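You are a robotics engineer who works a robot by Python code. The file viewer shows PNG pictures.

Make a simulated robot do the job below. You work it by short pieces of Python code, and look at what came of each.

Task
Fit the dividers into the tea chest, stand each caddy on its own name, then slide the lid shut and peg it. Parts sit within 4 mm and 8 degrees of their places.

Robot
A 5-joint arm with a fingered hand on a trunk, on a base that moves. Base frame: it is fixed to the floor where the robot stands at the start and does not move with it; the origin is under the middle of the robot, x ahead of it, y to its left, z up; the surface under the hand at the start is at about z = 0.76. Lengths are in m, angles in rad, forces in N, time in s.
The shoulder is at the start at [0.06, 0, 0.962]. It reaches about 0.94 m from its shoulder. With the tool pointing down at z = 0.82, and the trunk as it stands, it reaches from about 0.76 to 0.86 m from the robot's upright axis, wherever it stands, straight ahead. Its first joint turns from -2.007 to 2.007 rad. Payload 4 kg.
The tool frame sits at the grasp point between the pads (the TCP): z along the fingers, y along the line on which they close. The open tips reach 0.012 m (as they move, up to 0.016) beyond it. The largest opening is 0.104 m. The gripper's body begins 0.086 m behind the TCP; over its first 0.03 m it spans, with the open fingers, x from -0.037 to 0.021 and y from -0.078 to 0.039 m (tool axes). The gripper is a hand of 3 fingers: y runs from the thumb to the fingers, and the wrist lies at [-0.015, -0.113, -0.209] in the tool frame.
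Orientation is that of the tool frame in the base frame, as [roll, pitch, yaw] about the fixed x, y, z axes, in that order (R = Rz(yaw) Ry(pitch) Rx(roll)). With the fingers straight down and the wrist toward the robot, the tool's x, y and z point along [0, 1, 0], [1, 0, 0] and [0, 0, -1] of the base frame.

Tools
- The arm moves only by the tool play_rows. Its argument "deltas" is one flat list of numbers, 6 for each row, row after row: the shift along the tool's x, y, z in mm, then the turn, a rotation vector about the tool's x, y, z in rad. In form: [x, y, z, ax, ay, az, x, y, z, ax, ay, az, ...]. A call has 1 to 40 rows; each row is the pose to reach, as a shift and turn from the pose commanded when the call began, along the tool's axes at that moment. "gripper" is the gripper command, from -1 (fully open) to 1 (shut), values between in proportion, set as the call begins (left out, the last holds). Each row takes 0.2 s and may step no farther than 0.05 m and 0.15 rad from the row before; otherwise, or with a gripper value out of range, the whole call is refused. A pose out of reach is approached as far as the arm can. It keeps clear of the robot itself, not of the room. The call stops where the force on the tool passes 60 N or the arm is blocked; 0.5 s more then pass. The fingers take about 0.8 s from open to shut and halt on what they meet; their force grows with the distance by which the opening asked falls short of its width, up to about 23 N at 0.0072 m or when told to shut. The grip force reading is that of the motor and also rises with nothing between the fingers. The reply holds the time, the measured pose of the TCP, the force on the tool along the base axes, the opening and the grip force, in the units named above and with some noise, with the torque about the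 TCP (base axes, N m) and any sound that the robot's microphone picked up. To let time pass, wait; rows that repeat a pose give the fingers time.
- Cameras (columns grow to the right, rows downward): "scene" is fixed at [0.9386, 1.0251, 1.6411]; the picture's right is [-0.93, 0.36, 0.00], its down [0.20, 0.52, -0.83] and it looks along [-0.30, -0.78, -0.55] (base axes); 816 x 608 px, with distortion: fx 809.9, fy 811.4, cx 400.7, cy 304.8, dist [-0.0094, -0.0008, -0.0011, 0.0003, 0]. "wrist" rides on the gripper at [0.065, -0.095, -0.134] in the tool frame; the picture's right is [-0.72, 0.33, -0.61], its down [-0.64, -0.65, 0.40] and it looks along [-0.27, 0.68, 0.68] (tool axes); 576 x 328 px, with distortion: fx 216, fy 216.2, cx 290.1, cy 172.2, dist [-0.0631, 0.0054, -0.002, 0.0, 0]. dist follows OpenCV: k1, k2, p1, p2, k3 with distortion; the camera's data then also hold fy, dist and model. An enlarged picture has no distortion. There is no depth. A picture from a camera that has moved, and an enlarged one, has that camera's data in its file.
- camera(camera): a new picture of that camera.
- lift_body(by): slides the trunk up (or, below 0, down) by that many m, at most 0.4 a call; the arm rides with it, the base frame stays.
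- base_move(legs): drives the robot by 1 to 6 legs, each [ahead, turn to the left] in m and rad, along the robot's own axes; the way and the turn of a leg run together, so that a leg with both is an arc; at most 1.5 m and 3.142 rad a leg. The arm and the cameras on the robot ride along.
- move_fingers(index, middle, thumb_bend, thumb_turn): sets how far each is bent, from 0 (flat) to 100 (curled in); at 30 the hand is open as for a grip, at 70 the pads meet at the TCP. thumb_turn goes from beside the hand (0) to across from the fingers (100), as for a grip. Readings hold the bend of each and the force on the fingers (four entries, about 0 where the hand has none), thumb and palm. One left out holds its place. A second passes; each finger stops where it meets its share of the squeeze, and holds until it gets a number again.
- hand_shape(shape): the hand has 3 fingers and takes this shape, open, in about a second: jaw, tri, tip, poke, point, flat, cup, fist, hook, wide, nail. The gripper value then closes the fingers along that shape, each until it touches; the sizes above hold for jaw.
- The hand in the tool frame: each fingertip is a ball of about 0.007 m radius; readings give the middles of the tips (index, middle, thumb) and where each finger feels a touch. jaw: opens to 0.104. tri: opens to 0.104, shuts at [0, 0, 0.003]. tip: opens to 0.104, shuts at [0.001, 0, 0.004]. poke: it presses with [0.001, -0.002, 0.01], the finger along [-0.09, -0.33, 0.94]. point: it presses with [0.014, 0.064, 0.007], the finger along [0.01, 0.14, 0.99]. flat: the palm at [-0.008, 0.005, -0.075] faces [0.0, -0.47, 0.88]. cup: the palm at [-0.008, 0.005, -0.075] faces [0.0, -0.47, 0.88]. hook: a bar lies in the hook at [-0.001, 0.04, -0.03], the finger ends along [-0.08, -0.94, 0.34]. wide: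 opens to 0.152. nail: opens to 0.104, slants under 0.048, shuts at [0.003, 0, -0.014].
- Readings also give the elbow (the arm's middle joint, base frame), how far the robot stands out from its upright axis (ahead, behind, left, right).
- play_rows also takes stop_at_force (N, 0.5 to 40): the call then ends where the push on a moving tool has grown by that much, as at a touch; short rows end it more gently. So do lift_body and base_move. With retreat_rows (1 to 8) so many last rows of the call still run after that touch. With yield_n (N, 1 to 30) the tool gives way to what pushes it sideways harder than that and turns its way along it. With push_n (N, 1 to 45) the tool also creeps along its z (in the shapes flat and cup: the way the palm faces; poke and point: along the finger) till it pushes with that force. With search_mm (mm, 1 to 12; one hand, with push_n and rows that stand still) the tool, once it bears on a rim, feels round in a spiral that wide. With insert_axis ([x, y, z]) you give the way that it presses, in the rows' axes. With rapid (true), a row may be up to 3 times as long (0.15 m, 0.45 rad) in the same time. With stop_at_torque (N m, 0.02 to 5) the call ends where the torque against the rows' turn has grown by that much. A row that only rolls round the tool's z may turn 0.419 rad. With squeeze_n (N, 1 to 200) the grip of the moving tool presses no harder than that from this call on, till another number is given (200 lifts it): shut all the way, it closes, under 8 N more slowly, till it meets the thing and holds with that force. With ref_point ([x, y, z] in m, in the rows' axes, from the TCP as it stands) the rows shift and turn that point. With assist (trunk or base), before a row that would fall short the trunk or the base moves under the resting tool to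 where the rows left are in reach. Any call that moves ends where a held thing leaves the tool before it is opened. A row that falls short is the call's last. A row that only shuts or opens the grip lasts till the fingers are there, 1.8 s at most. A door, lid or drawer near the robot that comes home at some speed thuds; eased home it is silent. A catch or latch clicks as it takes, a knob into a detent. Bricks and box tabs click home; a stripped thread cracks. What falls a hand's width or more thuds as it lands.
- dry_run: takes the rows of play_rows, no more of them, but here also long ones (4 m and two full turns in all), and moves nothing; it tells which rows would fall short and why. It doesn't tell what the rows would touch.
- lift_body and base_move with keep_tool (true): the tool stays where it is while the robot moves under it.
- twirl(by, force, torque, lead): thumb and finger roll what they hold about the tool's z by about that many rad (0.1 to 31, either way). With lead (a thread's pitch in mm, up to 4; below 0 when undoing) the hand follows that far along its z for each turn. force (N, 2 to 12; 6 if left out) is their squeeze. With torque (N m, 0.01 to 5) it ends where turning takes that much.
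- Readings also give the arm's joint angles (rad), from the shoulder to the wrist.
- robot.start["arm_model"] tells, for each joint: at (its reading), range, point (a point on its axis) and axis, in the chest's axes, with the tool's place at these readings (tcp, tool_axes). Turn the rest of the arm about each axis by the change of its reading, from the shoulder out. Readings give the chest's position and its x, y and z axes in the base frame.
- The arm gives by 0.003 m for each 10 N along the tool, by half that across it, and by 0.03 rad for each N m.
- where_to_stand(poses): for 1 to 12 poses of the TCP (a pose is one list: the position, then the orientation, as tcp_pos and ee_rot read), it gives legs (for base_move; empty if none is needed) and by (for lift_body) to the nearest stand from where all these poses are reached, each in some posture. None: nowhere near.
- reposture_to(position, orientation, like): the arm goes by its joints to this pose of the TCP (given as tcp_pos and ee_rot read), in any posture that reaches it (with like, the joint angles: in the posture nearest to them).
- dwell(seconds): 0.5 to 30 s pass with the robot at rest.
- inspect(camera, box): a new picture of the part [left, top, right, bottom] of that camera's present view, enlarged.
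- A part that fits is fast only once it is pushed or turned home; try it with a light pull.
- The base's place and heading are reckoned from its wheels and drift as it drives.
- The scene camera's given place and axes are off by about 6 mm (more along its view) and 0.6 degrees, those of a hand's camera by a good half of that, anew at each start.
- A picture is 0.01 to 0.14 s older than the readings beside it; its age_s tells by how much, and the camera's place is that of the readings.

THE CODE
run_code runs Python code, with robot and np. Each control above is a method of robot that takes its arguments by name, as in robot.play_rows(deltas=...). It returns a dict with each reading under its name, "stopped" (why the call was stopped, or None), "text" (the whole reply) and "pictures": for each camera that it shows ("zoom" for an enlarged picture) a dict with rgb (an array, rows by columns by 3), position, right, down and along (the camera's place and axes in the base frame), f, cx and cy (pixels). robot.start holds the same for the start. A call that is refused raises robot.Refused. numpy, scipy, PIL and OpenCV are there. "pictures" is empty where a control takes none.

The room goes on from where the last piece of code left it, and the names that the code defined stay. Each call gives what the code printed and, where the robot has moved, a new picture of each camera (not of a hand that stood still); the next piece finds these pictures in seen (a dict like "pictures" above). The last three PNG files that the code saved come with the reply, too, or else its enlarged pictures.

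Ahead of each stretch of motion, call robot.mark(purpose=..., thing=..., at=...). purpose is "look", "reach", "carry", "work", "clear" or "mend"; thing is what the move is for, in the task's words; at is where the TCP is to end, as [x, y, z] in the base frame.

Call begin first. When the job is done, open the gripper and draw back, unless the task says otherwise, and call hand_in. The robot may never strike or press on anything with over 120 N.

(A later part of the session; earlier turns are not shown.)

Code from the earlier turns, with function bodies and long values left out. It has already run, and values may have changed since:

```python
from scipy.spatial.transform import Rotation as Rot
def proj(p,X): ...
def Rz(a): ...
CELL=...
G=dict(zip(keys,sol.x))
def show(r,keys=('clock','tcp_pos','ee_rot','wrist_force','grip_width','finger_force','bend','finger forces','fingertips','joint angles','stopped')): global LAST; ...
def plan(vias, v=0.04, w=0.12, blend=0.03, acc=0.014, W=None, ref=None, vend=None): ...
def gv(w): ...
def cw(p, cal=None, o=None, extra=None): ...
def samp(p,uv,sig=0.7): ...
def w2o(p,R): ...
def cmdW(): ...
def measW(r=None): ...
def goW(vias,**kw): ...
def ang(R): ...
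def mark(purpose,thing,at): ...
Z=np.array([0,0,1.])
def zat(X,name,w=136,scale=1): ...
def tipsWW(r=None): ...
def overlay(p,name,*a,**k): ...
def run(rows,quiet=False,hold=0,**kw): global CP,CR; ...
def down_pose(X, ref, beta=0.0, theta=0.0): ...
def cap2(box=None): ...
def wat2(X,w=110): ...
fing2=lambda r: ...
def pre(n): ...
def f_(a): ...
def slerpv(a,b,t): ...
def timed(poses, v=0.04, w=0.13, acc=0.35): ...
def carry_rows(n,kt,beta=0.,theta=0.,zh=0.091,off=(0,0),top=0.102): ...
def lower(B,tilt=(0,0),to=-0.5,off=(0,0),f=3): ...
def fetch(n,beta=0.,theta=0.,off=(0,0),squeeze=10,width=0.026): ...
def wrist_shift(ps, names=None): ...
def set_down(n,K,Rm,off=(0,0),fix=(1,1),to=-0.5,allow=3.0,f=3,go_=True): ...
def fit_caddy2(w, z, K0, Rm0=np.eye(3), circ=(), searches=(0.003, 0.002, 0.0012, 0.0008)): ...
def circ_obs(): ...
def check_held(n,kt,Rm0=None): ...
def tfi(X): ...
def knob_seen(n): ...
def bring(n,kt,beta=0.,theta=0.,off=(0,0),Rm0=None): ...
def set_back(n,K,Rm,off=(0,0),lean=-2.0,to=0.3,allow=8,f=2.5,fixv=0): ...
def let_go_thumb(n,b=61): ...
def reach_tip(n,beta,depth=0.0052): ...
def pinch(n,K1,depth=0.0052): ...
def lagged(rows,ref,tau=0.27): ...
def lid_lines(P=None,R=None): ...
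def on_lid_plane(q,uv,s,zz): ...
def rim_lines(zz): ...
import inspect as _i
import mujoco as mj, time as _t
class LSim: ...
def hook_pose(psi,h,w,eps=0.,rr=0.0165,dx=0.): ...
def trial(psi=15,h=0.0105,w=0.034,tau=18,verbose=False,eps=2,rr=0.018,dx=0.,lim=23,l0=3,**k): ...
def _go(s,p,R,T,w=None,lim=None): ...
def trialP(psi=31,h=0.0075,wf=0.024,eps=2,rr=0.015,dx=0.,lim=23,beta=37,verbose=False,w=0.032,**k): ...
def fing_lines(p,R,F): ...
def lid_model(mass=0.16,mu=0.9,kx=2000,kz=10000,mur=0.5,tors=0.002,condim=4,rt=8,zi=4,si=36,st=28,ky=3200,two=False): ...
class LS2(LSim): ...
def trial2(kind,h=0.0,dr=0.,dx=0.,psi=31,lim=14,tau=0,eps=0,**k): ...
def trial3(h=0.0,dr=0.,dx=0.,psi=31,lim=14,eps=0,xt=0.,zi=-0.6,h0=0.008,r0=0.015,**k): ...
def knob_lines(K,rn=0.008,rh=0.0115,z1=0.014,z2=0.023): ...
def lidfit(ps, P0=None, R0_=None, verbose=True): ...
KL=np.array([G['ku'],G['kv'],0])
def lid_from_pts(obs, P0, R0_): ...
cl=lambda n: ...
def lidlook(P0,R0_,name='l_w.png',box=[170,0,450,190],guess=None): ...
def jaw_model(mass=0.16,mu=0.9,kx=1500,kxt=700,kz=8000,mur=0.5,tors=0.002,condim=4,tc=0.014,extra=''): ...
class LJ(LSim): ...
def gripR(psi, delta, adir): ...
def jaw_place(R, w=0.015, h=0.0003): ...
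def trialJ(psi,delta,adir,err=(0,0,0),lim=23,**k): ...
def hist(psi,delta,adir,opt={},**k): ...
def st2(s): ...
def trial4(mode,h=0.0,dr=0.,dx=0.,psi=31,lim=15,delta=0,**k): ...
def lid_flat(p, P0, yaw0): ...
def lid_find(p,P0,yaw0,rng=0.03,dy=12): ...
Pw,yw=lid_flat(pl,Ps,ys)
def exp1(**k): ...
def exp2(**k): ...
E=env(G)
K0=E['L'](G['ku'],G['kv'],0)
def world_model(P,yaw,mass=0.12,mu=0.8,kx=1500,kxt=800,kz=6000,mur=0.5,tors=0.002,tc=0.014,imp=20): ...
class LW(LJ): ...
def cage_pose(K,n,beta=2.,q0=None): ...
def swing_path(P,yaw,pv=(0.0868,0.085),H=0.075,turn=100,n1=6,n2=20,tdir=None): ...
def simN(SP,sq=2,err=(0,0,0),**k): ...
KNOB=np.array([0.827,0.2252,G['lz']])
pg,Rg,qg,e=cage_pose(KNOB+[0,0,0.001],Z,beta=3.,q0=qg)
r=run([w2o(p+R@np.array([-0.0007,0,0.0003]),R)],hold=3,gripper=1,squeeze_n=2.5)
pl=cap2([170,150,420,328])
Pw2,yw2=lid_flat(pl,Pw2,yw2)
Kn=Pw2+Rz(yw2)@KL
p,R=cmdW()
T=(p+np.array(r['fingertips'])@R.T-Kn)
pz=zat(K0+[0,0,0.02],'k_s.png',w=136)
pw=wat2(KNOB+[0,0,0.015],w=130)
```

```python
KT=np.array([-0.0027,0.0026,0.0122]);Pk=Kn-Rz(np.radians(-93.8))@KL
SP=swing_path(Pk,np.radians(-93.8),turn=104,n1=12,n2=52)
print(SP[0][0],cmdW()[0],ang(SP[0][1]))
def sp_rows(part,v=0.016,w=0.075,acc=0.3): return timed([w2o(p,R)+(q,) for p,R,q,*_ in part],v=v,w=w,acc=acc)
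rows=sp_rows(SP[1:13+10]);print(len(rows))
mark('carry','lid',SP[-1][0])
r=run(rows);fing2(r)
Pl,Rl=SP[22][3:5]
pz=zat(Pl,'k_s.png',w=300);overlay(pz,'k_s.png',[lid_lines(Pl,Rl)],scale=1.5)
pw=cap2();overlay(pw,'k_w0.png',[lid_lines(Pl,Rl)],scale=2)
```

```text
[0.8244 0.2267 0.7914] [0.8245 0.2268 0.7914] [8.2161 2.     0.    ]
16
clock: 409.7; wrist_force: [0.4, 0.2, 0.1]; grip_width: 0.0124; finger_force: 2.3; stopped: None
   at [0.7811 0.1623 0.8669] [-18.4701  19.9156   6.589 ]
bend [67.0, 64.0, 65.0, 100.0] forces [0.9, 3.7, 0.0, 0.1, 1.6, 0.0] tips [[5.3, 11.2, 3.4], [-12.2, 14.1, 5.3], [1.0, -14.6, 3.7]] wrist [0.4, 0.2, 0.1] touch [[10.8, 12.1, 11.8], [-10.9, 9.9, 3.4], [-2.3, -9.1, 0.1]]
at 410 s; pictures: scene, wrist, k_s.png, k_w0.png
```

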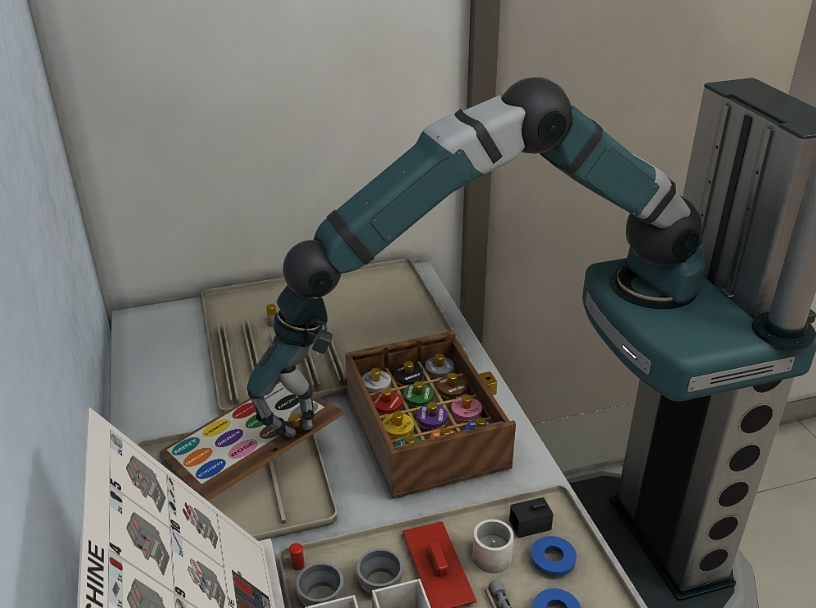

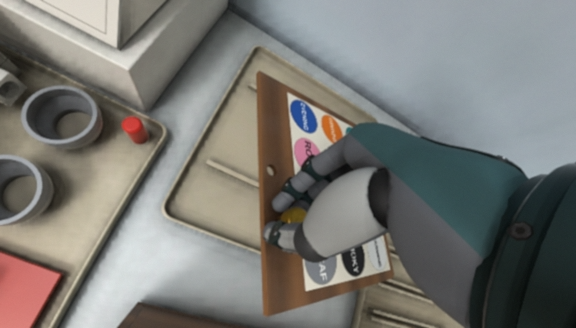

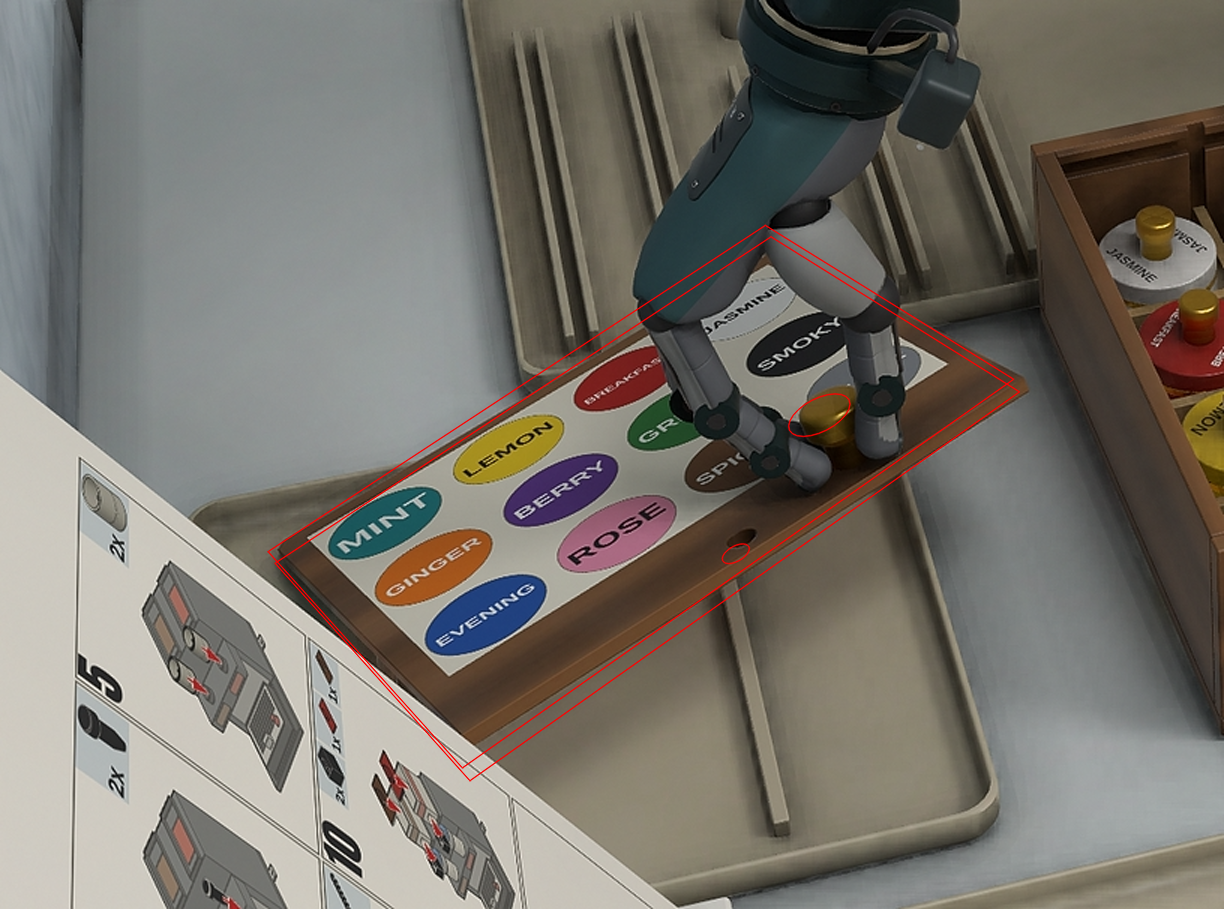

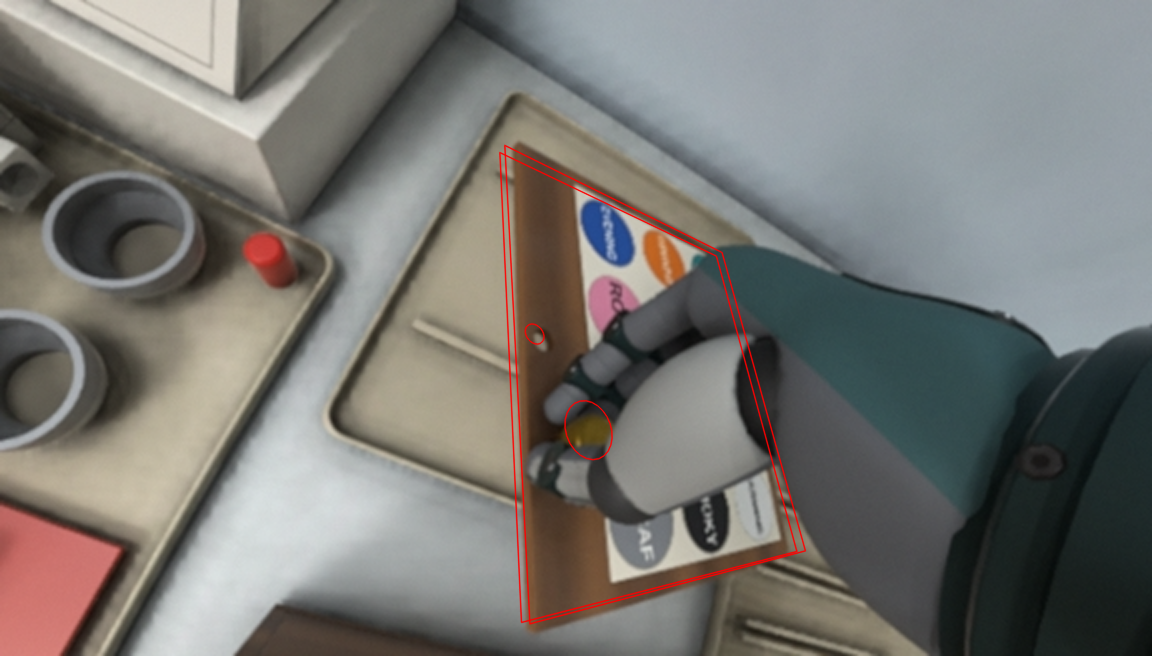

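```python
def lid_guess(p,P0,R0_,dk=0.004,da=4,names=None):
    q=cw(p);X=np.array([cl(n) for n in (names or CELL)]);an=np.linspace(0,2*np.pi,16,endpoint=False);d=np.stack([np.cos(an),np.sin(an),0*an],1)
    Xi=(X[:,None]+d*0.0185).reshape(-1,3);Xo=(X[:,None]+d*0.0255).reshape(-1,3);K=P0+R0_@KL
    def pose(a): R=Rot.from_rotvec(a[3:]).as_matrix()@R0_;return K+a[:3]-R@KL,R
    def sc(a):
        P,R=pose(a);A_=samp(p,proj(q,Xi@R.T+P).reshape(-1,16,2));B_=samp(p,proj(q,Xo@R.T+P).reshape(-1,16,2));return np.nansum(np.clip(B_.min(2)-A_.min(2),-30,90))
    rg=np.random.default_rng(0);sd=np.r_[[dk]*3,np.radians([da]*3)];mu_=np.zeros(6)
    for it in range(12):
        A=mu_+rg.normal(size=(150,6))*sd;v=np.array([sc(a) for a in A]);b=A[np.argsort(-v)[:15]];mu_=b.mean(0);sd=0.6*b.std(0)+0.35*sd
    return pose(mu_)
def lid_both(P0,R0_,box,w=300,dk=0.003,da=4,scene=True):
    ps=zat(P0,'k_s.png',w=w);pl=cap2(box)
    P,R=lid_guess(ps if scene else pl,P0,R0_,dk,da);Pa,Ra=lidfit([ps,pl] if scene else [pl],P,R,verbose=False);Pa,Ra=lidfit([ps,pl] if scene else [pl],Pa,Ra)
    p,Rt=cmdW();Ka=Pa+Ra@KL;T=(p+np.array(LAST['fingertips'])@Rt.T-Ka)@Ra
    print('knob foot in tool',np.round(Rt.T@(Ka-p)*1000,1),'tips r,z',np.round(np.c_[np.hypot(T[:,0],T[:,1]),T[:,2]]*1000,1).tolist(),'hand in lid',np.round(ang(Ra.T@Rt),1))
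    print('corners',[np.round(Pa+Ra@np.array([u,v,-G['lt']]),3).tolist() for u in (G['lF'],G['lK']) for v in (-G['lB'],G['lB'])])
    overlay(ps,'k_s.png',[lid_lines(Pa,Ra)],scale=1.5);overlay(pl,'l_w.png',[lid_lines(Pa,Ra)],scale=1.5);return Pa,Ra
LPa,LRa=lid_both(Pl,Rl,[200,60,460,310])
print(np.degrees(Rot.from_matrix(Rl).as_euler('ZYX')))
pw=wat2(LPa+LRa@(KL+[0,0,0.012]),w=100);Ka=LPa+LRa@KL
overlay(pw,'k_w.png',[(knob_lines(KL))@LRa.T+LPa],tips=cmdW()[0]+np.array(r['fingertips'])@cmdW()[1].T,scale=1.7)
```

```text
lid [0.8469 0.0829 0.8163] yaw,pitch,roll [-75.32  18.07  -8.19] inliers 595 of 1273
knob foot in tool [-7.4  0.4 12.8] tips r,z [[17.5, 7.9], [14.8, 7.1], [17.1, 9.4]] hand in lid [55.9  3.3 -4.1]
corners [[0.71, 0.157, 0.862], [0.926, 0.224, 0.831], [0.759, -0.029, 0.799], [0.975, 0.038, 0.768]]
[-75.3659  15.3527 -11.5791]
at 410 s; pictures: k_s.png, l_w.png, k_w.png
```

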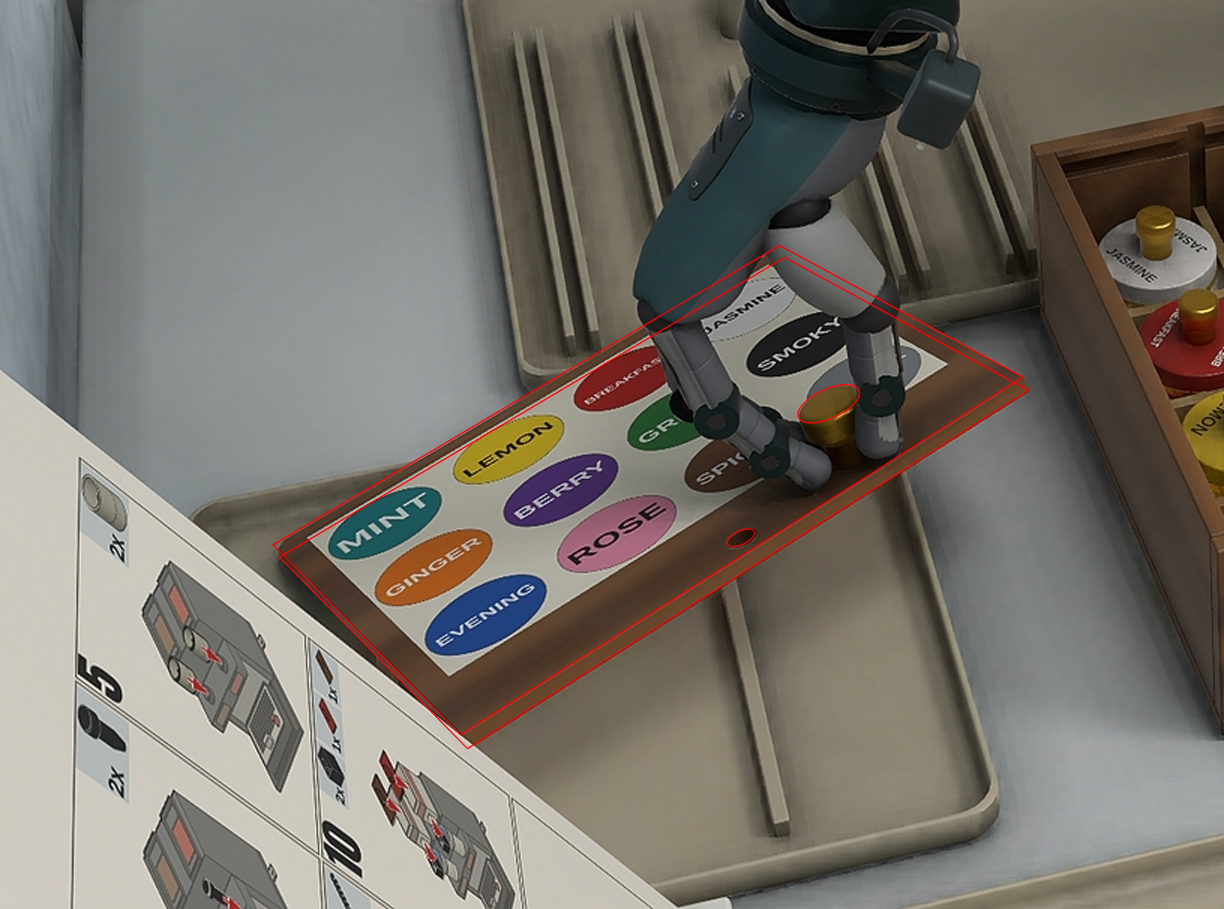

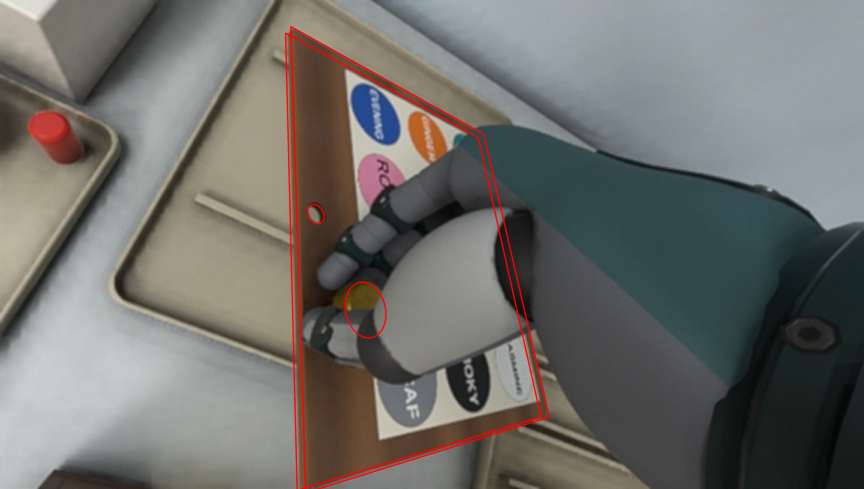

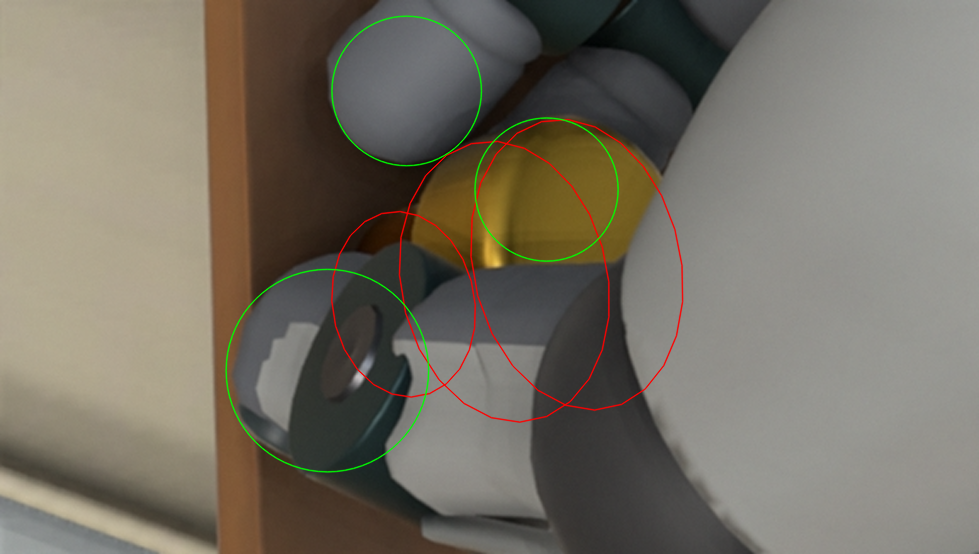

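```python
class LW2(LW):
    df=0.;wt=None;follow=True
    def go(s,p,R,T,w=None,lim=None):
        if lim: s.lim=lim
        n=int(T/0.005);rv=Rot.from_matrix(s.R.T@R).as_rotvec()
        if w is not None: s.wt=w
        if s.wt is None: s.wt=s.w
        for i in range(n):
            t=(i+1)/n;s.d.mocap_pos[0]=s.p+(p-s.p)*t;s.d.mocap_quat[0]=Rot.from_matrix(s.R@Rot.from_rotvec(rv*t).as_matrix()).as_quat()[[3,0,1,2]]
            F=s.d.actuator_force;f=(F[2]-F[0]-F[1])/2
            s.w=max(s.wt,s.w-np.clip((s.lim-f)*6e-5,-1.5e-4,1.5e-4))
            if s.follow: s.df=s.df+np.clip((F[1]-F[0])*1.5e-5,-5e-5,5e-5)
            s.d.ctrl[:]=[max(s.w/2+s.df,s.wt/2),max(s.w/2-s.df,s.wt/2),-s.w/2];s.df=float(np.clip(s.df,-0.006,0.006));mj.mj_step(s.m,s.d,5)
        s.p,s.R=p,R
    def kx(s):
        P,Rl=s.lid();return (s.R.T@(P+Rl@KL-s.p))[0]*1000
def swing_path(P,yaw,pv=(0.0868,0.085),H=0.075,turn=100,n1=6,n2=20,tdir=None,beta=2.,theta=0.):
    piv=P+Rz(yaw)@np.array([pv[0],pv[1],-0.0058]);d=np.array([pv[0]-KL[0],pv[1]-KL[1],0]);L=np.linalg.norm(d);d/=L
    if tdir is not None: d=np.array([np.cos(np.radians(tdir)),np.sin(np.radians(tdir)),0]);L=np.array([pv[0]-KL[0],pv[1]-KL[1],0])@d
    out=[];q=down_pose(P+Rz(yaw)@KL,KT,2,0)[2]
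    for t,a in [(i/n1,0) for i in range(n1+1)]+[(1,turn*i/n2) for i in range(1,n2+1)]:
        Rl=Rz(yaw+np.radians(a))@Rot.from_rotvec(np.arcsin(H*t/L)*np.cross(Z,d)).as_matrix();Pl=piv-Rl@np.array([pv[0],pv[1],-0.0058])
        p,R,q,e=cage_pose(Pl+Rl@KL,Rl[:,2],beta=beta,theta=theta*t,q0=q);out.append((p,R,q,Pl,Rl,e))
    return out
exec(_i.getsource(cage_pose).replace('beta=2.,q0=None','beta=2.,q0=None,theta=0.').replace('ori(0,np.radians(beta),0)','ori(0,np.radians(beta),np.radians(theta))'))
def simN2(SP,w=-0.01,sq=2.5,follow=True,**k):
    s=LW2(Pk,np.radians(-93.8),SP[0][0],SP[0][1],0.022,**k);s.follow=follow;s.go(s.p,s.R,0.8,w=w,lim=sq);out=[]
    for i,(p,R,*_) in enumerate(SP[1:]):
        s.go(p,R,0.25)
        if i%4==1: out.append('%.1f'%s.kx())
    print(w,sq,follow,k,' '.join(out),'|',s.line().split(' [(')[0],np.round(s.d.actuator_force,1));return s
SP0=swing_path(Pk,np.radians(-93.8),turn=100)
for k in [{},dict(mu=1.0),dict(mu=1.2),dict(mu=1.0,imp=100),dict(mu=1.0,kx=4000,kxt=2000,kz=15000),dict(mu=1.0,kx=4000,kxt=2000,kz=15000,imp=100,tc=0.02)]:
    simN2(SP0,**k);simN2(SP0,w=0.0135,sq=6,follow=False,**k)
```

```text
-0.01 2.5 True {} -3.4 -5.5 -5.3 -6.8 -8.2 -9.2 -10.6 | y   4 p 17.8 r -8.5 (18,7)(14,8)(16,8) rel [ 2. -1. -3.] [ 0.6 -3.1  2.2]
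0.0135 6 False {} -3.6 -3.0 -1.5 -1.5 -1.1 -1.1 -0.7 | y   2 p 17.9 r -8.2 (15,7)(15,8)(16,8) rel [ 3. -1. -4.] [ 0.2 -1.   0.6]
-0.01 2.5 True {'mu': 1.0} -3.2 -5.9 -5.7 -7.0 -8.2 -9.3 -10.5 | y   3 p 17.4 r -9.2 (18,7)(14,8)(16,8) rel [ 2. -0. -3.] [ 0.8 -3.3  2.3]
0.0135 6 False {'mu': 1.0} -3.3 -2.6 -1.5 -1.5 -0.9 -1.0 -1.1 | y   2 p 17.5 r -8.7 (15,7)(15,8)(16,8) rel [ 4. -0. -4.] [ 0.4 -1.6  1.1]
-0.01 2.5 True {'mu': 1.2} -3.2 -6.0 -6.0 -7.1 -8.0 -9.5 -10.5 | y   3 p 16.8 r -9.9 (18,7)(14,7)(16,8) rel [ 3.  0. -2.] [ 1.  -3.5  2.4]
0.0135 6 False {'mu': 1.2} -3.3 -2.8 -1.5 -1.5 -0.7 -1.5 -1.3 | y   2 p 16.8 r -9.7 (15,7)(15,8)(17,8) rel [ 4.  0. -3.] [ 0.8 -1.8  1.1]
-0.01 2.5 True {'mu': 1.0, 'imp': 100} -3.1 -6.2 -6.4 -8.0 -9.5 -10.5 -12.9 | y   3 p 16.7 r-10.3 (20,7)(14,7)(17,8) rel [ 3.  0. -2.] [] [ 0.9 -2.6  1.3]
0.0135 6 False {'mu': 1.0, 'imp': 100} -3.2 -2.6 -1.5 -1.5 -0.8 -1.1 -1.1 | y   2 p 17.5 r -8.8 (15,7)(15,8)(16,8) rel [ 4. -0. -4.] [ 0.5 -1.7  1.1]
-0.01 2.5 True {'mu': 1.0, 'kx': 4000, 'kxt': 2000, 'kz': 15000} -3.7 -6.5 -7.1 -8.6 -10.2 -11.3 -13.4 | y   3 p 17.6 r -9.1 (21,7)(14,8)(17,8) rel [ 2. -0. -3.] [] [ 1.1 -3.3  2. ]
0.0135 6 False {'mu': 1.0, 'kx': 4000, 'kxt': 2000, 'kz': 15000} -3.6 -3.5 -1.7 -1.8 -1.4 -1.5 -2.3 | y   2 p 17.3 r -9.0 (16,7)(15,8)(17,8) rel [ 4. -0. -3.] [ 0.8 -2.   1. ]
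-0.01 2.5 True {'mu': 1.0, 'kx': 4000, 'kxt': 2000, 'kz': 15000, 'imp': 100, 'tc': 0.02} -3.6 -6.6 -7.1 -8.9 -10.5 -11.7 -13.7 | y   3 p 16.8 r-10.3 (21,7)(14,7)(17,8) rel [ 3.  0. -2.] [ 0.8 -3.1  1.9]
0.0135 6 False {'mu': 1.0, 'kx': 4000, 'kxt': 2000, 'kz': 15000, 'imp': 100, 'tc': 0.02} -3.5 -3.6 -1.7 -1.7 -1.3 -1.8 -2.9 | y   2 p 17.9 r -8.3 (17,7)(15,8)(16,8) rel [ 3. -1. -4.] [] [ 0.4 -1.6  1. ]
at 410 s; pictures: none, as the robot has not moved
```

```python
def interp_lid(Ka,Ra,Kb,Rb,n,kt0,kt1,rel0=(3.3,-4.1),rel1=(3.,0.),piv=None):
    global KT
    out=[];q=np.array(LAST['joint angles'],float);rv=Rot.from_matrix(Rb@Ra.T).as_rotvec();k_=KT.copy()
    for t in np.arange(1,n+1)/n:
        Rl=Rot.from_rotvec(rv*t).as_matrix()@Ra
        if piv is None: K=Ka+(Kb-Ka)*t
        else: K=(Ka+Ra@(piv-KL))*(1-t)+(Kb+Rb@(piv-KL))*t-Rl@(piv-KL)
        KT=np.array(kt0)*(1-t)+np.array(kt1)*t;b,th=np.array(rel0)*(1-t*t)+np.array(rel1)*t*t
        p,R,q,e=cage_pose(K,Rl[:,2],beta=b,theta=th,q0=q);out.append((p,R,q,K-Rl@KL,Rl,e))
    KT=k_;return out
piv=np.array([G['lK'],0.075,-G['lt']]);pw_=LPa+LRa@piv;print(pw_)
Rb=Rz(np.radians(-75.3));Kb=np.r_[(pw_-Rb@(piv-KL))[:2],0.7826]
DP=interp_lid(LPa+LRa@KL,LRa,Kb,Rb,12,[-0.0074,0.0004,0.0128],[-0.004,0.002,0.0125],piv=piv)
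print(cmdW()[0],ang(cmdW()[1]));[print(np.round(p,4),np.round(ang(R),1),round(e,5)) for p,R,q,_,_,e in DP[::3]+DP[-1:]]
mark('mend','lid',DP[-1][0])
r=run(sp_rows(DP,v=0.014,w=0.075,acc=0.2));fing2(r)
LPa,LRa=lid_both(DP[-1][3],DP[-1][4],[170,110,430,328])
```

```text
[0.9376 0.0266 0.7738]
[0.7818 0.1626 0.8664] [-18.4871  20.049    6.4951]
[0.7798 0.1648 0.8608] [-15.8  18.2   6.4] 0.0
[0.7749 0.1702 0.8436] [-8.6 13.   5.2] 0.0
[0.7713 0.1741 0.8257] [-2.7  8.7  3.4] 0.0
[0.769  0.1765 0.8075] [2.  5.1 1.4] 0.0
[0.7682 0.1774 0.7952] [ 4.4  3.  -0. ] 0.0
clock: 412.2; wrist_force: [0.1, 0.1, -0.6]; grip_width: 0.0138; finger_force: 2.2; stopped: None
   at [0.7683 0.1762 0.7947] [4.4482 2.8414 0.    ]
bend [67.0, 66.0, 64.0, 100.0] forces [0.0, 2.3, 0.1, 0.1, 1.7, 0.0] tips [[5.3, 12.6, 4.3], [-12.2, 12.2, 3.5], [0.9, -13.7, 2.1]] wrist [0.1, 0.1, -0.6] touch [None, [-10.8, 9.5, 2.9], [-3.1, -10.3, -0.6]]
lid [0.8524 0.0959 0.783 ] yaw,pitch,roll [-66.15  -0.55  -1.72] inliers 737 of 1203
knob foot in tool [-12.1  -1.3  11.7] tips r,z [[22.3, 7.4], [13.7, 7.9], [17.6, 10.2]] hand in lid [70.6  1.6  1.1]
corners [[0.701, 0.155, 0.779], [0.91, 0.248, 0.773], [0.783, -0.03, 0.781], [0.992, 0.063, 0.775]]
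at 412 s; pictures: scene, wrist, k_s.png, l_w.png
```

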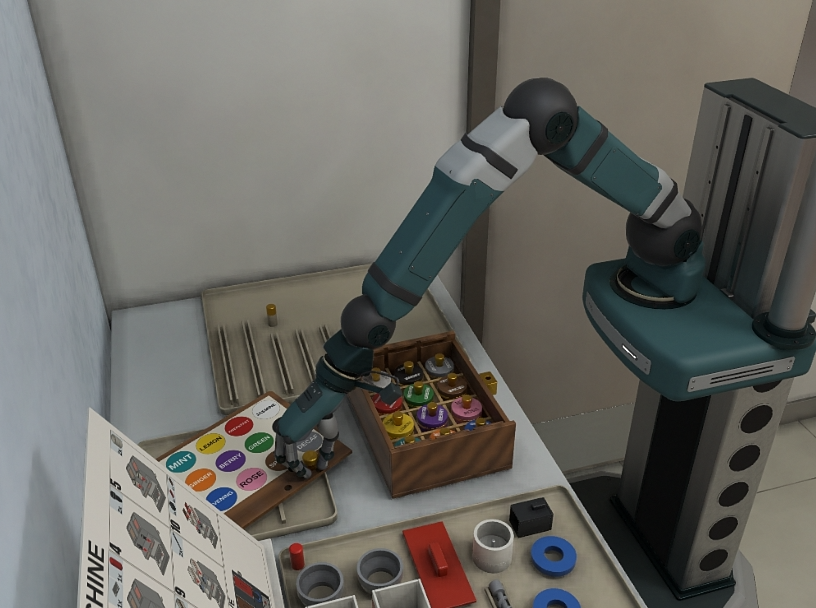

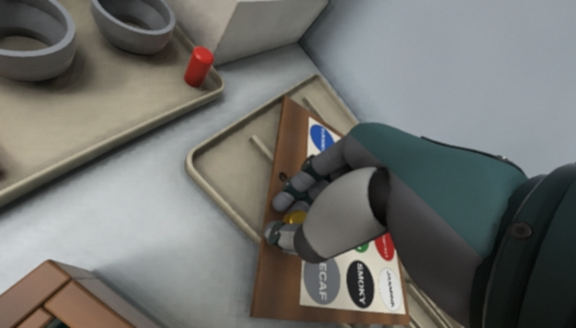

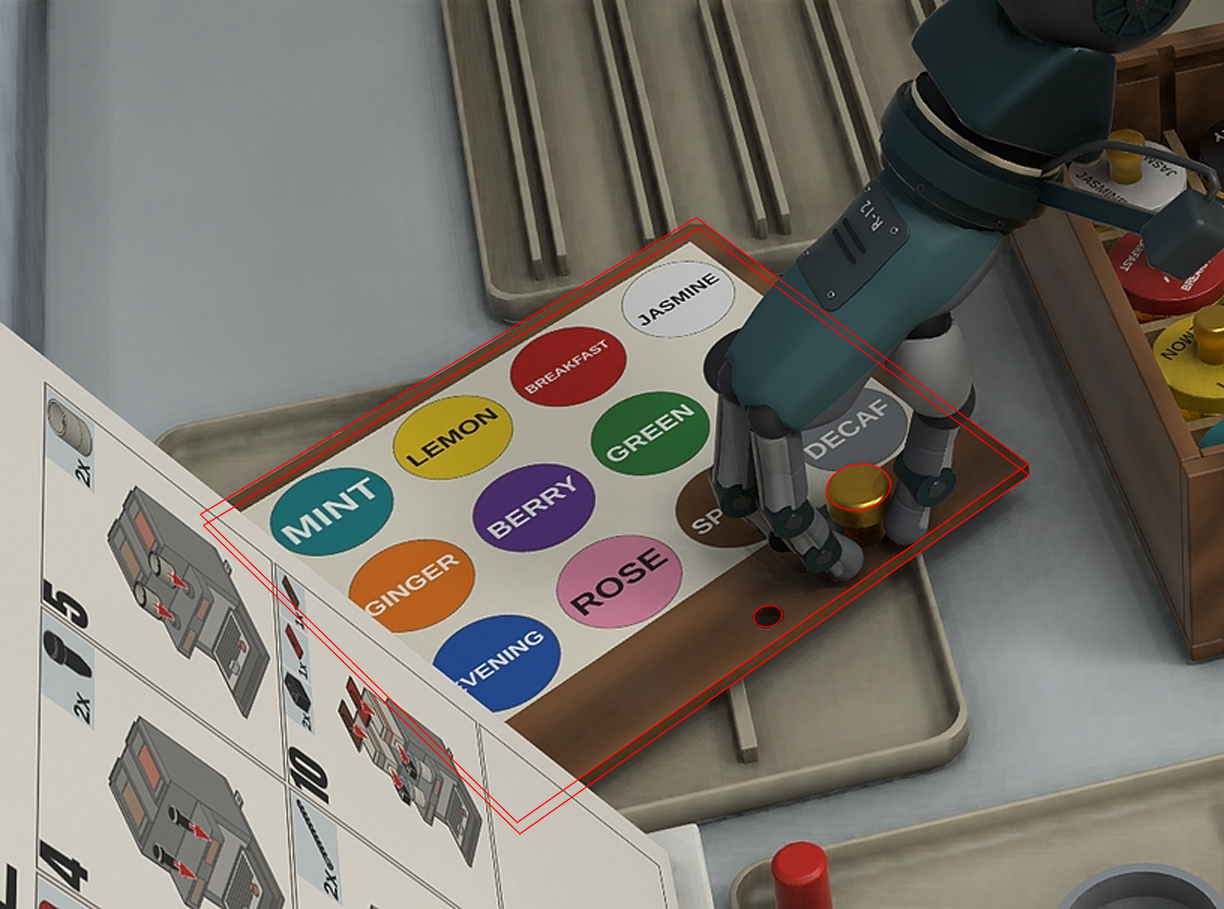

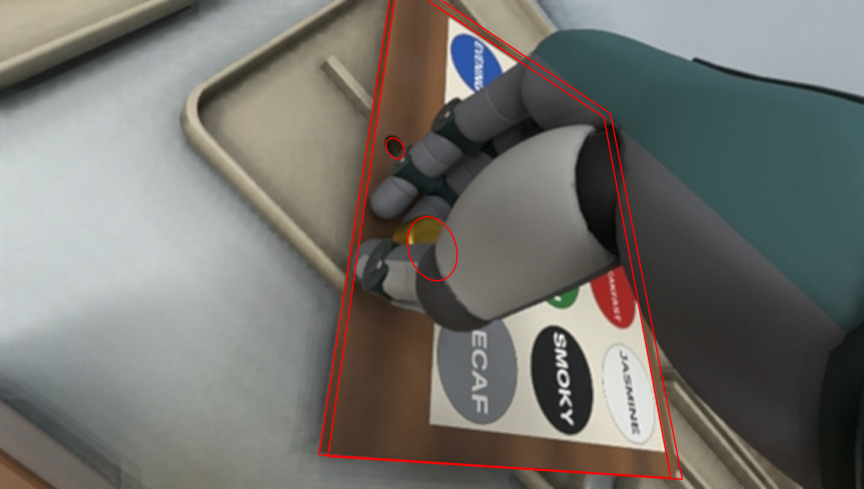

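```python
KT=np.array([-0.0027,0.0026,0.0122]);Kf=LPa+LRa@KL;yf=np.radians(-66.15);print(Kf)
def swing2(K,yaw,pv=(0.0868,0.10),H=0.06,turn=70,n1=5,n2=14,tdir=30,beta=2.,theta=0.,zp=0.7735):
    pl_=np.array([pv[0],pv[1],-0.0058]);piv=K+Rz(yaw)@(pl_-KL);z0=piv[2];d=np.array([np.cos(np.radians(tdir)),np.sin(np.radians(tdir)),0]);L=(pl_-KL)@d
    out=[];q=down_pose(K,KT,2,0)[2]
    for t,a in [(i/n1,0) for i in range(n1+1)]+[(1,turn*i/n2) for i in range(1,n2+1)]:
        piv[2]=z0+(zp-z0)*t;Rl=Rz(yaw+np.radians(a))@Rot.from_rotvec(np.arcsin((H+z0-zp)*t/L)*np.cross(Z,d)).as_matrix();Pl=piv-Rl@pl_
        p,R,q,e=cage_pose(Pl+Rl@KL,Rl[:,2],beta=beta,theta=theta*t,q0=q);out.append((p,R,q,Pl,Rl,e))
    return out
def simN3(SP,w=0.0135,sq=8,follow=True,err=(0,0,0),**k):
    e=np.array(err)/1000;s=LW2(Kf-Rz(yf)@KL,yf,SP[0][0]+e,SP[0][1],0.022,**k);s.follow=follow;s.go(s.p,s.R,0.8,w=w,lim=sq);out=[];cl_=1
    for i,(p,R,*_) in enumerate(SP[1:]):
        s.go(p+e,R,0.3)
        if i%4==2: out.append('%.1f'%s.kx())
        P,Rl=s.lid();c=(P+Rl@np.array([-0.1156,-0.1142,-0.0058])-E['C'](0,0,0))@Rz(G['yaw']);cl_=min(cl_,np.hypot(max(c[0]-0.0943,0),max(c[2]-0.0815,0)))
    print(w,k,err,' '.join(out),'|',s.line().split(' [(')[0],np.round(s.d.actuator_force,1),'chest gap %.3f'%cl_);return s
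SP=swing2(Kf,yf)
for p,R,q,Pl,Rl,e in SP[::3]+SP[-1:]: print(np.round(p,3),np.round(ang(R)),'rel',np.round(ang(Rl.T@R)),'corner',np.round(Pl+Rl@np.array([-0.1156,-0.1142,-0.0058]),3),round(e,4))
B=dict(mu=1.0,kx=3000,kxt=1500,kz=12000,imp=50,mur=0.4,mass=0.11)
for w in (0.011,0.012,0.013,0.014,0.015,0.016): simN3(SP,w,**B)
for th in (-5,5):
  for be in (-3,2,7):
    print('theta',th,'beta',be,end=' ');simN3(swing2(Kf,yf,theta=th,beta=be),0.0135,**B)
```

```text
[0.7672 0.1652 0.7835]
[0.765 0.168 0.796] [ 4.  2. -0.] rel [70.  2. -0.] corner [0.701 0.155 0.778] 0.0
[0.77  0.164 0.832] [-7. 10.  5.] rel [60.  2.  0.] corner [0.704 0.153 0.822] 0.0
[0.769 0.142 0.856] [-13.  17.   5.] rel [49.  2. -0.] corner [0.703 0.125 0.851] 0.0
[0.755 0.085 0.856] [-10.  18.   2.] rel [37.  2.  0.] corner [0.695 0.052 0.851] 0.0
[0.756 0.027 0.856] [-6. 18. -1.] rel [25.  2.  0.] corner [ 0.706 -0.022  0.851] 0.0
[ 0.771 -0.03   0.855] [-2. 17. -4.] rel [14.  2.  0.] corner [ 0.735 -0.09   0.851] 0.0
[ 0.801 -0.08   0.855] [ 2. 16. -7.] rel [2. 2. 0.] corner [ 0.782 -0.148  0.851] 0.0
[ 0.814 -0.095  0.855] [ 3. 16. -8.] rel [-2.  2.  0.] corner [ 0.8   -0.164  0.851] 0.0
0.011 {'mu': 1.0, 'kx': 3000, 'kxt': 1500, 'kz': 12000, 'imp': 50, 'mur': 0.4, 'mass': 0.11} (0, 0, 0) -2.5 -2.4 -3.8 -6.1 -9.8 | y  -7 p 14.5 r -6.8 (19,7)(15,8)(20,8) rel [ 7.  0. -4.] [ 0.3 -0.4  0. ] chest gap 0.027
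0.012 {'mu': 1.0, 'kx': 3000, 'kxt': 1500, 'kz': 12000, 'imp': 50, 'mur': 0.4, 'mass': 0.11} (0, 0, 0) -2.5 -3.4 -4.1 -5.8 -8.5 | y   7 p 15.2 r -8.3 (18,8)(15,8)(19,10) rel [-6.  1.  1.] [ 0.  -0.1  0. ] chest gap 0.029
0.013 {'mu': 1.0, 'kx': 3000, 'kxt': 1500, 'kz': 12000, 'imp': 50, 'mur': 0.4, 'mass': 0.11} (0, 0, 0) -2.6 -3.5 -4.7 -6.0 -9.1 | y   8 p 16.4 r -6.7 (19,8)(15,8)(20,9) rel [-8.  0.  0.] [ 0.  -0.1  0. ] chest gap 0.030
0.014 {'mu': 1.0, 'kx': 3000, 'kxt': 1500, 'kz': 12000, 'imp': 50, 'mur': 0.4, 'mass': 0.11} (0, 0, 0) -2.6 -3.6 -4.4 -7.6 -10.8 | y   9 p 16.9 r -5.8 (21,8)(16,9)(21,9) rel [-9. -0. -0.] [ 0.  -0.2  0. ] chest gap 0.030
0.015 {'mu': 1.0, 'kx': 3000, 'kxt': 1500, 'kz': 12000, 'imp': 50, 'mur': 0.4, 'mass': 0.11} (0, 0, 0) -3.7 -5.1 -9.3 -12.8 -16.2 | y  15 p 18.7 r -2.7 (26,8)(17,9)(25,8) rel [-14.  -2.  -1.] [ 0.  -0.2  0. ] chest gap 0.031
0.016 {'mu': 1.0, 'kx': 3000, 'kxt': 1500, 'kz': 12000, 'imp': 50, 'mur': 0.4, 'mass': 0.11} (0, 0, 0) -3.0 -4.8 -8.7 -2.0 71.2 | LOST (85,77)(97,81)(65,88) rel [ 12.  17. -16.] [0. 0. 0.] chest gap 0.031
theta -5 beta -3 0.0135 {'mu': 1.0, 'kx': 3000, 'kxt': 1500, 'kz': 12000, 'imp': 50, 'mur': 0.4, 'mass': 0.11} (0, 0, 0) -2.5 1.1 1.0 0.9 2.3 | y -22 p 21.4 r -0.5 (15,8)(18,16)(17,8) rel [ 23.  -9. -21.] [] [-0.8 -0.7  1.4] chest gap 0.028
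theta -5 beta 2 0.0135 {'mu': 1.0, 'kx': 3000, 'kxt': 1500, 'kz': 12000, 'imp': 50, 'mur': 0.4, 'mass': 0.11} (0, 0, 0) -2.0 -1.8 -3.1 -4.5 -7.4 | y   9 p 16.5 r -5.9 (19,8)(17,10)(19,10) rel [-1. -0. -6.] [ 0.  -0.2  0. ] chest gap 0.031
theta -5 beta 7 0.0135 {'mu': 1.0, 'kx': 3000, 'kxt': 1500, 'kz': 12000, 'imp': 50, 'mur': 0.4, 'mass': 0.11} (0, 0, 0) -2.2 -1.3 -2.7 -4.4 -9.1 | y   3 p 11.7 r-12.2 (19,8)(15,8)(21,14) rel [11.  8. -1.] [ 0.  -0.1  0. ] chest gap 0.030
theta 5 beta -3 0.0135 {'mu': 1.0, 'kx': 3000, 'kxt': 1500, 'kz': 12000, 'imp': 50, 'mur': 0.4, 'mass': 0.11} (0, 0, 0) -2.7 -0.4 -0.2 -0.4 -0.5 | y -52 p 10.7 r -7.9 (15,8)(17,10)(16,7) rel [42. -4. -7.] [] [-0.4 -0.5  0.8] chest gap 0.024
theta 5 beta 2 0.0135 {'mu': 1.0, 'kx': 3000, 'kxt': 1500, 'kz': 12000, 'imp': 50, 'mur': 0.4, 'mass': 0.11} (0, 0, 0) -3.5 -5.1 -7.5 -11.1 -14.4 | y  10 p 17.4 r -4.9 (23,9)(15,8)(23,9) rel [-17.  -1.   5.] [ 0.  -0.1  0. ] chest gap 0.030
theta 5 beta 7 0.0135 {'mu': 1.0, 'kx': 3000, 'kxt': 1500, 'kz': 12000, 'imp': 50, 'mur': 0.4, 'mass': 0.11} (0, 0, 0) -3.6 -4.3 -9.6 -12.8 -15.6 | y  10 p 16.3 r -5.6 (23,10)(15,8)(25,13) rel [-15.   5.   5.] [ 0.  -0.2  0. ] chest gap 0.030
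at 412 s; pictures: none, as the robot has not moved
```

```python
def simN3(SP,w=0.0135,sq=8,err=(0,0,0),**k):
    e=np.array(err)/1000;s=LW2(Kf-Rz(yf)@KL,yf,SP[0][0]+e,SP[0][1],0.022,**{**B,**k});s.follow=False;s.go(s.p,s.R,0.8,w=w,lim=sq);out=[];cl_=1;f0=s.d.actuator_force[2]
    for i,(p,R,*_) in enumerate(SP[1:]):
        s.go(p+e,R,0.3)
        if i%4==2: out.append('%.1f'%s.kx())
        P,Rl=s.lid();c=(P+Rl@np.array([-0.1156,-0.1142,-0.0058])-E['C'](0,0,0))@Rz(G['yaw']);cl_=min(cl_,np.hypot(max(c[0]-0.0943,0),max(c[2]-0.0815,0)))
    print(w,k,'F0 %.1f'%f0,' '.join(out),'|',s.line().split(' [(')[0],np.round(s.d.actuator_force,1),'gap %.3f'%cl_);return s
for w in (0.011,0.012,0.013,0.014,0.015,0.016): simN3(SP,w)
for w in (0.013,0.0145):
  for th in (-4,0,4):
    for be in (1,5,9):
      print('th',th,'be',be,end=' ');simN3(swing2(Kf,yf,theta=th,beta=be),w)
```

```text
0.011 {} F0 7.9 -2.4 -2.3 -0.5 -0.5 -0.6 | y -62 p  6.6 r-16.9 (15,7)(15,9)(16,7) rel [61. -3. -6.] [] [-1.4 -2.   3.1] gap 0.023
0.012 {} F0 7.9 -2.4 -2.2 -0.4 -0.3 -0.4 | y -54 p  8.5 r-16.3 (15,7)(15,9)(16,7) rel [53. -3. -6.] [] [-1.  -1.   1.7] gap 0.026
0.013 {} F0 7.9 -2.4 -2.4 -3.1 -0.9 -1.2 | y -10 p 11.9 r-10.2 (15,7)(15,7)(17,8) rel [11.  2. -1.] [ 0.1 -0.7  1.7] gap 0.029
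0.014 {} F0 6.7 -2.3 -1.7 -1.9 -1.6 -1.9 | y   4 p 15.1 r -8.7 (15,7)(15,7)(17,8) rel [-3.  1.  1.] [ 0.  -0.6  0.7] gap 0.029
0.015 {} F0 4.7 -2.7 -1.8 -1.9 -2.1 -1.8 | y   8 p 16.6 r -6.2 (16,8)(15,8)(17,9) rel [-7. -0. -0.] [-0.  -0.4  0.3] gap 0.031
0.016 {} F0 2.9 -2.6 -1.6 -1.2 -1.9 -1.2 | y   8 p 16.5 r -6.2 (16,8)(16,8)(18,9) rel [-7. -0. -0.] [-0.1 -0.4  0.3] gap 0.031
th -4 be 1 0.013 {} F0 7.9 -1.9 -1.0 -1.5 -1.7 -1.5 | y  -8 p  9.1 r-14.3 (15,7)(15,7)(17,9) rel [14.  3.  0.] [ 0.4 -2.   1.8] gap 0.028
th -4 be 5 0.013 {} F0 7.9 -2.0 -1.4 -1.4 -0.2 -0.8 | y -43 p  7.9 r-19.7 (15,7)(15,8)(16,8) rel [51. -1. -5.] [] [-0.5 -1.   1.3] gap 0.028
th -4 be 9 0.013 {} F0 7.7 -2.5 -1.9 -2.2 0.0 -0.4 | y -41 p  7.2 r-19.9 (14,7)(15,8)(18,10) rel [55.  4. -4.] [-2.6 -2.5  4.9] gap 0.030
th 0 be 1 0.013 {} F0 7.9 -2.4 -1.1 -1.6 -1.5 -1.5 | y  -9 p 13.9 r -8.0 (15,7)(15,8)(16,8) rel [ 8. -1. -3.] [] [ 0.3 -1.4  1.1] gap 0.028
th 0 be 5 0.013 {} F0 7.9 -2.6 -2.0 0.0 -0.6 -0.7 | y -50 p  9.7 r-17.7 (15,7)(15,8)(16,8) rel [51. -1. -5.] [-0.6 -0.8  1.2] gap 0.025
th 0 be 9 0.013 {} F0 7.7 -3.0 -2.3 -2.2 -0.2 -0.4 | y -49 p  8.4 r-18.5 (14,7)(15,8)(18,10) rel [55.  3. -4.] [-2.8 -2.2  4.9] gap 0.028
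th 4 be 1 0.013 {} F0 7.9 -3.2 -3.2 -4.2 1.0 0.6 | y -30 p 14.3 r -9.3 (15,7)(16,9)(16,7) rel [23. -4. -3.] [] [-2.  -0.1  1.9] gap 0.028
th 4 be 5 0.013 {} F0 7.9 -3.4 -1.8 -0.2 -0.5 -0.6 | y -56 p 11.9 r-15.3 (15,7)(15,8)(16,8) rel [50. -2. -5.] [] [-0.8 -0.7  1.3] gap 0.023
th 4 be 9 0.013 {} F0 7.7 -3.6 -2.4 0.0 -0.1 -0.4 | y -56 p 10.0 r-16.8 (15,7)(15,8)(18,10) rel [53.  3. -3.] [] [-3.1 -1.7  4.6] gap 0.024
th -4 be 1 0.0145 {} F0 5.8 -1.6 -0.3 -0.4 -1.2 -0.7 | y   6 p 15.7 r -7.8 (15,7)(16,8)(17,8) rel [-1. -1. -4.] [ 0.1 -0.5  0.3] gap 0.029
th -4 be 5 0.0145 {} F0 5.0 -1.9 -1.2 -1.5 -1.6 -1.4 | y  -9 p  6.9 r-16.4 (15,7)(15,6)(18,11) rel [19.  8.  3.] [ 0.4 -2.1  4. ] gap 0.029
th -4 be 9 0.0145 {} F0 4.5 -2.5 -1.5 -1.5 -1.4 -0.1 | y -34 p  8.6 r-18.1 (14,7)(15,8)(19,11) rel [48.  5. -4.] [] [-1.8 -1.3  2.9] gap 0.030
th 0 be 1 0.0145 {} F0 5.8 -2.5 -1.7 -2.0 -2.1 -1.9 | y   8 p 16.7 r -6.3 (16,8)(15,8)(17,8) rel [-8. -1. -0.] [-0.  -0.4  0.3] gap 0.030
th 0 be 5 0.0145 {} F0 5.0 -2.4 -1.7 -1.9 -1.0 -2.1 | y -10 p 11.2 r-10.7 (15,7)(15,7)(18,10) rel [12.  5. -0.] [ 0.7 -2.3  2.7] gap 0.030
th 0 be 9 0.0145 {} F0 4.5 -2.9 -1.6 -1.6 0.3 -0.0 | y -42 p 10.0 r-16.6 (15,7)(15,8)(18,11) rel [47.  4. -3.] [] [-2.  -1.1  2.9] gap 0.029
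th 4 be 1 0.0145 {} F0 5.8 -4.2 -2.6 -2.9 -2.9 -3.1 | y   9 p 17.3 r -5.3 (16,9)(15,8)(17,8) rel [-15.  -2.   3.] [-0.1 -0.3  0.4] gap 0.031
th 4 be 5 0.0145 {} F0 5.0 -3.4 -2.3 -1.5 -1.6 -2.5 | y -11 p 16.3 r -4.3 (16,7)(15,8)(17,9) rel [ 6.  1. -3.] [ 0.7 -1.2  1.2] gap 0.029
th 4 be 9 0.0145 {} F0 4.5 -3.5 -2.3 -1.9 0.3 -0.0 | y -46 p 12.3 r-14.2 (15,7)(15,9)(18,11) rel [43.  3. -3.] [-2.1 -0.9  2.9] gap 0.028
at 412 s; pictures: none, as the robot has not moved
```

```python
KT=np.array([-0.0027,0.0020,0.0122])
pg,Rg,qg,e=cage_pose(Kf,LRa[:,2],beta=1.5);print(cmdW()[0],pg,ang(Rg))
mark('mend','lid',pg)
p,R=cmdW()
r=run([w2o(p+[0,0,0.0005],R)]+plan([w2o(pg,Rg)],v=0.005,acc=0.003),gripper=gv(0.026),squeeze_n=8);fing2(r)
r=run([(CP,CR)],hold=1,gripper=gv(0.013));fing2(r)
LPa,LRa=lid_both(LPa,LRa,[170,110,430,328],dk=0.002,da=2)
pw=wat2(LPa+LRa@(KL+[0,0,0.012]),w=100)
overlay(pw,'k_w.png',[(knob_lines(KL))@LRa.T+LPa],tips=cmdW()[0]+np.array(r['fingertips'])@cmdW()[1].T,scale=1.7)
```

```text
[0.7682 0.1774 0.7952] [0.7656 0.168  0.7958] [ 5.2216  2.9575 -1.0681]
clock: 414.0; wrist_force: [0.0, 0.0, 0.6]; grip_width: 0.0284; finger_force: 0.1; stopped: None
   at [0.7663 0.1689 0.7962] [ 4.9639  3.2998 -0.8594]
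bend [60.0, 60.0, 59.0, 100.0] forces [0.1, 0.1, 0.0, 0.1, 0.0, 0.0] tips [[5.2, 19.5, 4.9], [-11.5, 19.9, 3.4], [-0.6, -21.4, 3.3]] wrist [0.0, 0.0, 0.6] touch []
clock: 415.5; wrist_force: [-0.4, 0.8, 0.8]; grip_width: 0.0199; finger_force: 6.2; stopped: None
   at [0.7662 0.169  0.7959] [ 4.9639  3.2998 -0.8594]
    ['mean force: [-0.03, 0.0, -0.03]']
bend [65.0, 63.0, 62.0, 100.0] forces [1.2, 0.8, 0.0, 0.1, 1.9, 0.0] tips [[6.1, 14.0, 2.6], [-10.9, 16.3, 3.2], [0.9, -14.2, 3.0]] wrist [-0.4, 0.8, 0.8] touch [[3.2, 12.5, -1.8], [-9.4, 12.1, -1.5], [-0.4, -8.5, -1.9]]
lid [0.853  0.0966 0.7842] yaw,pitch,roll [-66.09  -0.36  -1.9 ] inliers 731 of 1195
knob foot in tool [-2.2  2.4 10.5] tips r,z [[14.4, 7.6], [16.5, 7.0], [16.8, 7.8]] hand in lid [71.3  1.3 -0.1]
corners [[0.702, 0.156, 0.781], [0.91, 0.248, 0.774], [0.784, -0.029, 0.783], [0.992, 0.063, 0.775]]
at 416 s; pictures: scene, wrist, k_s.png, l_w.png, k_w.png
```

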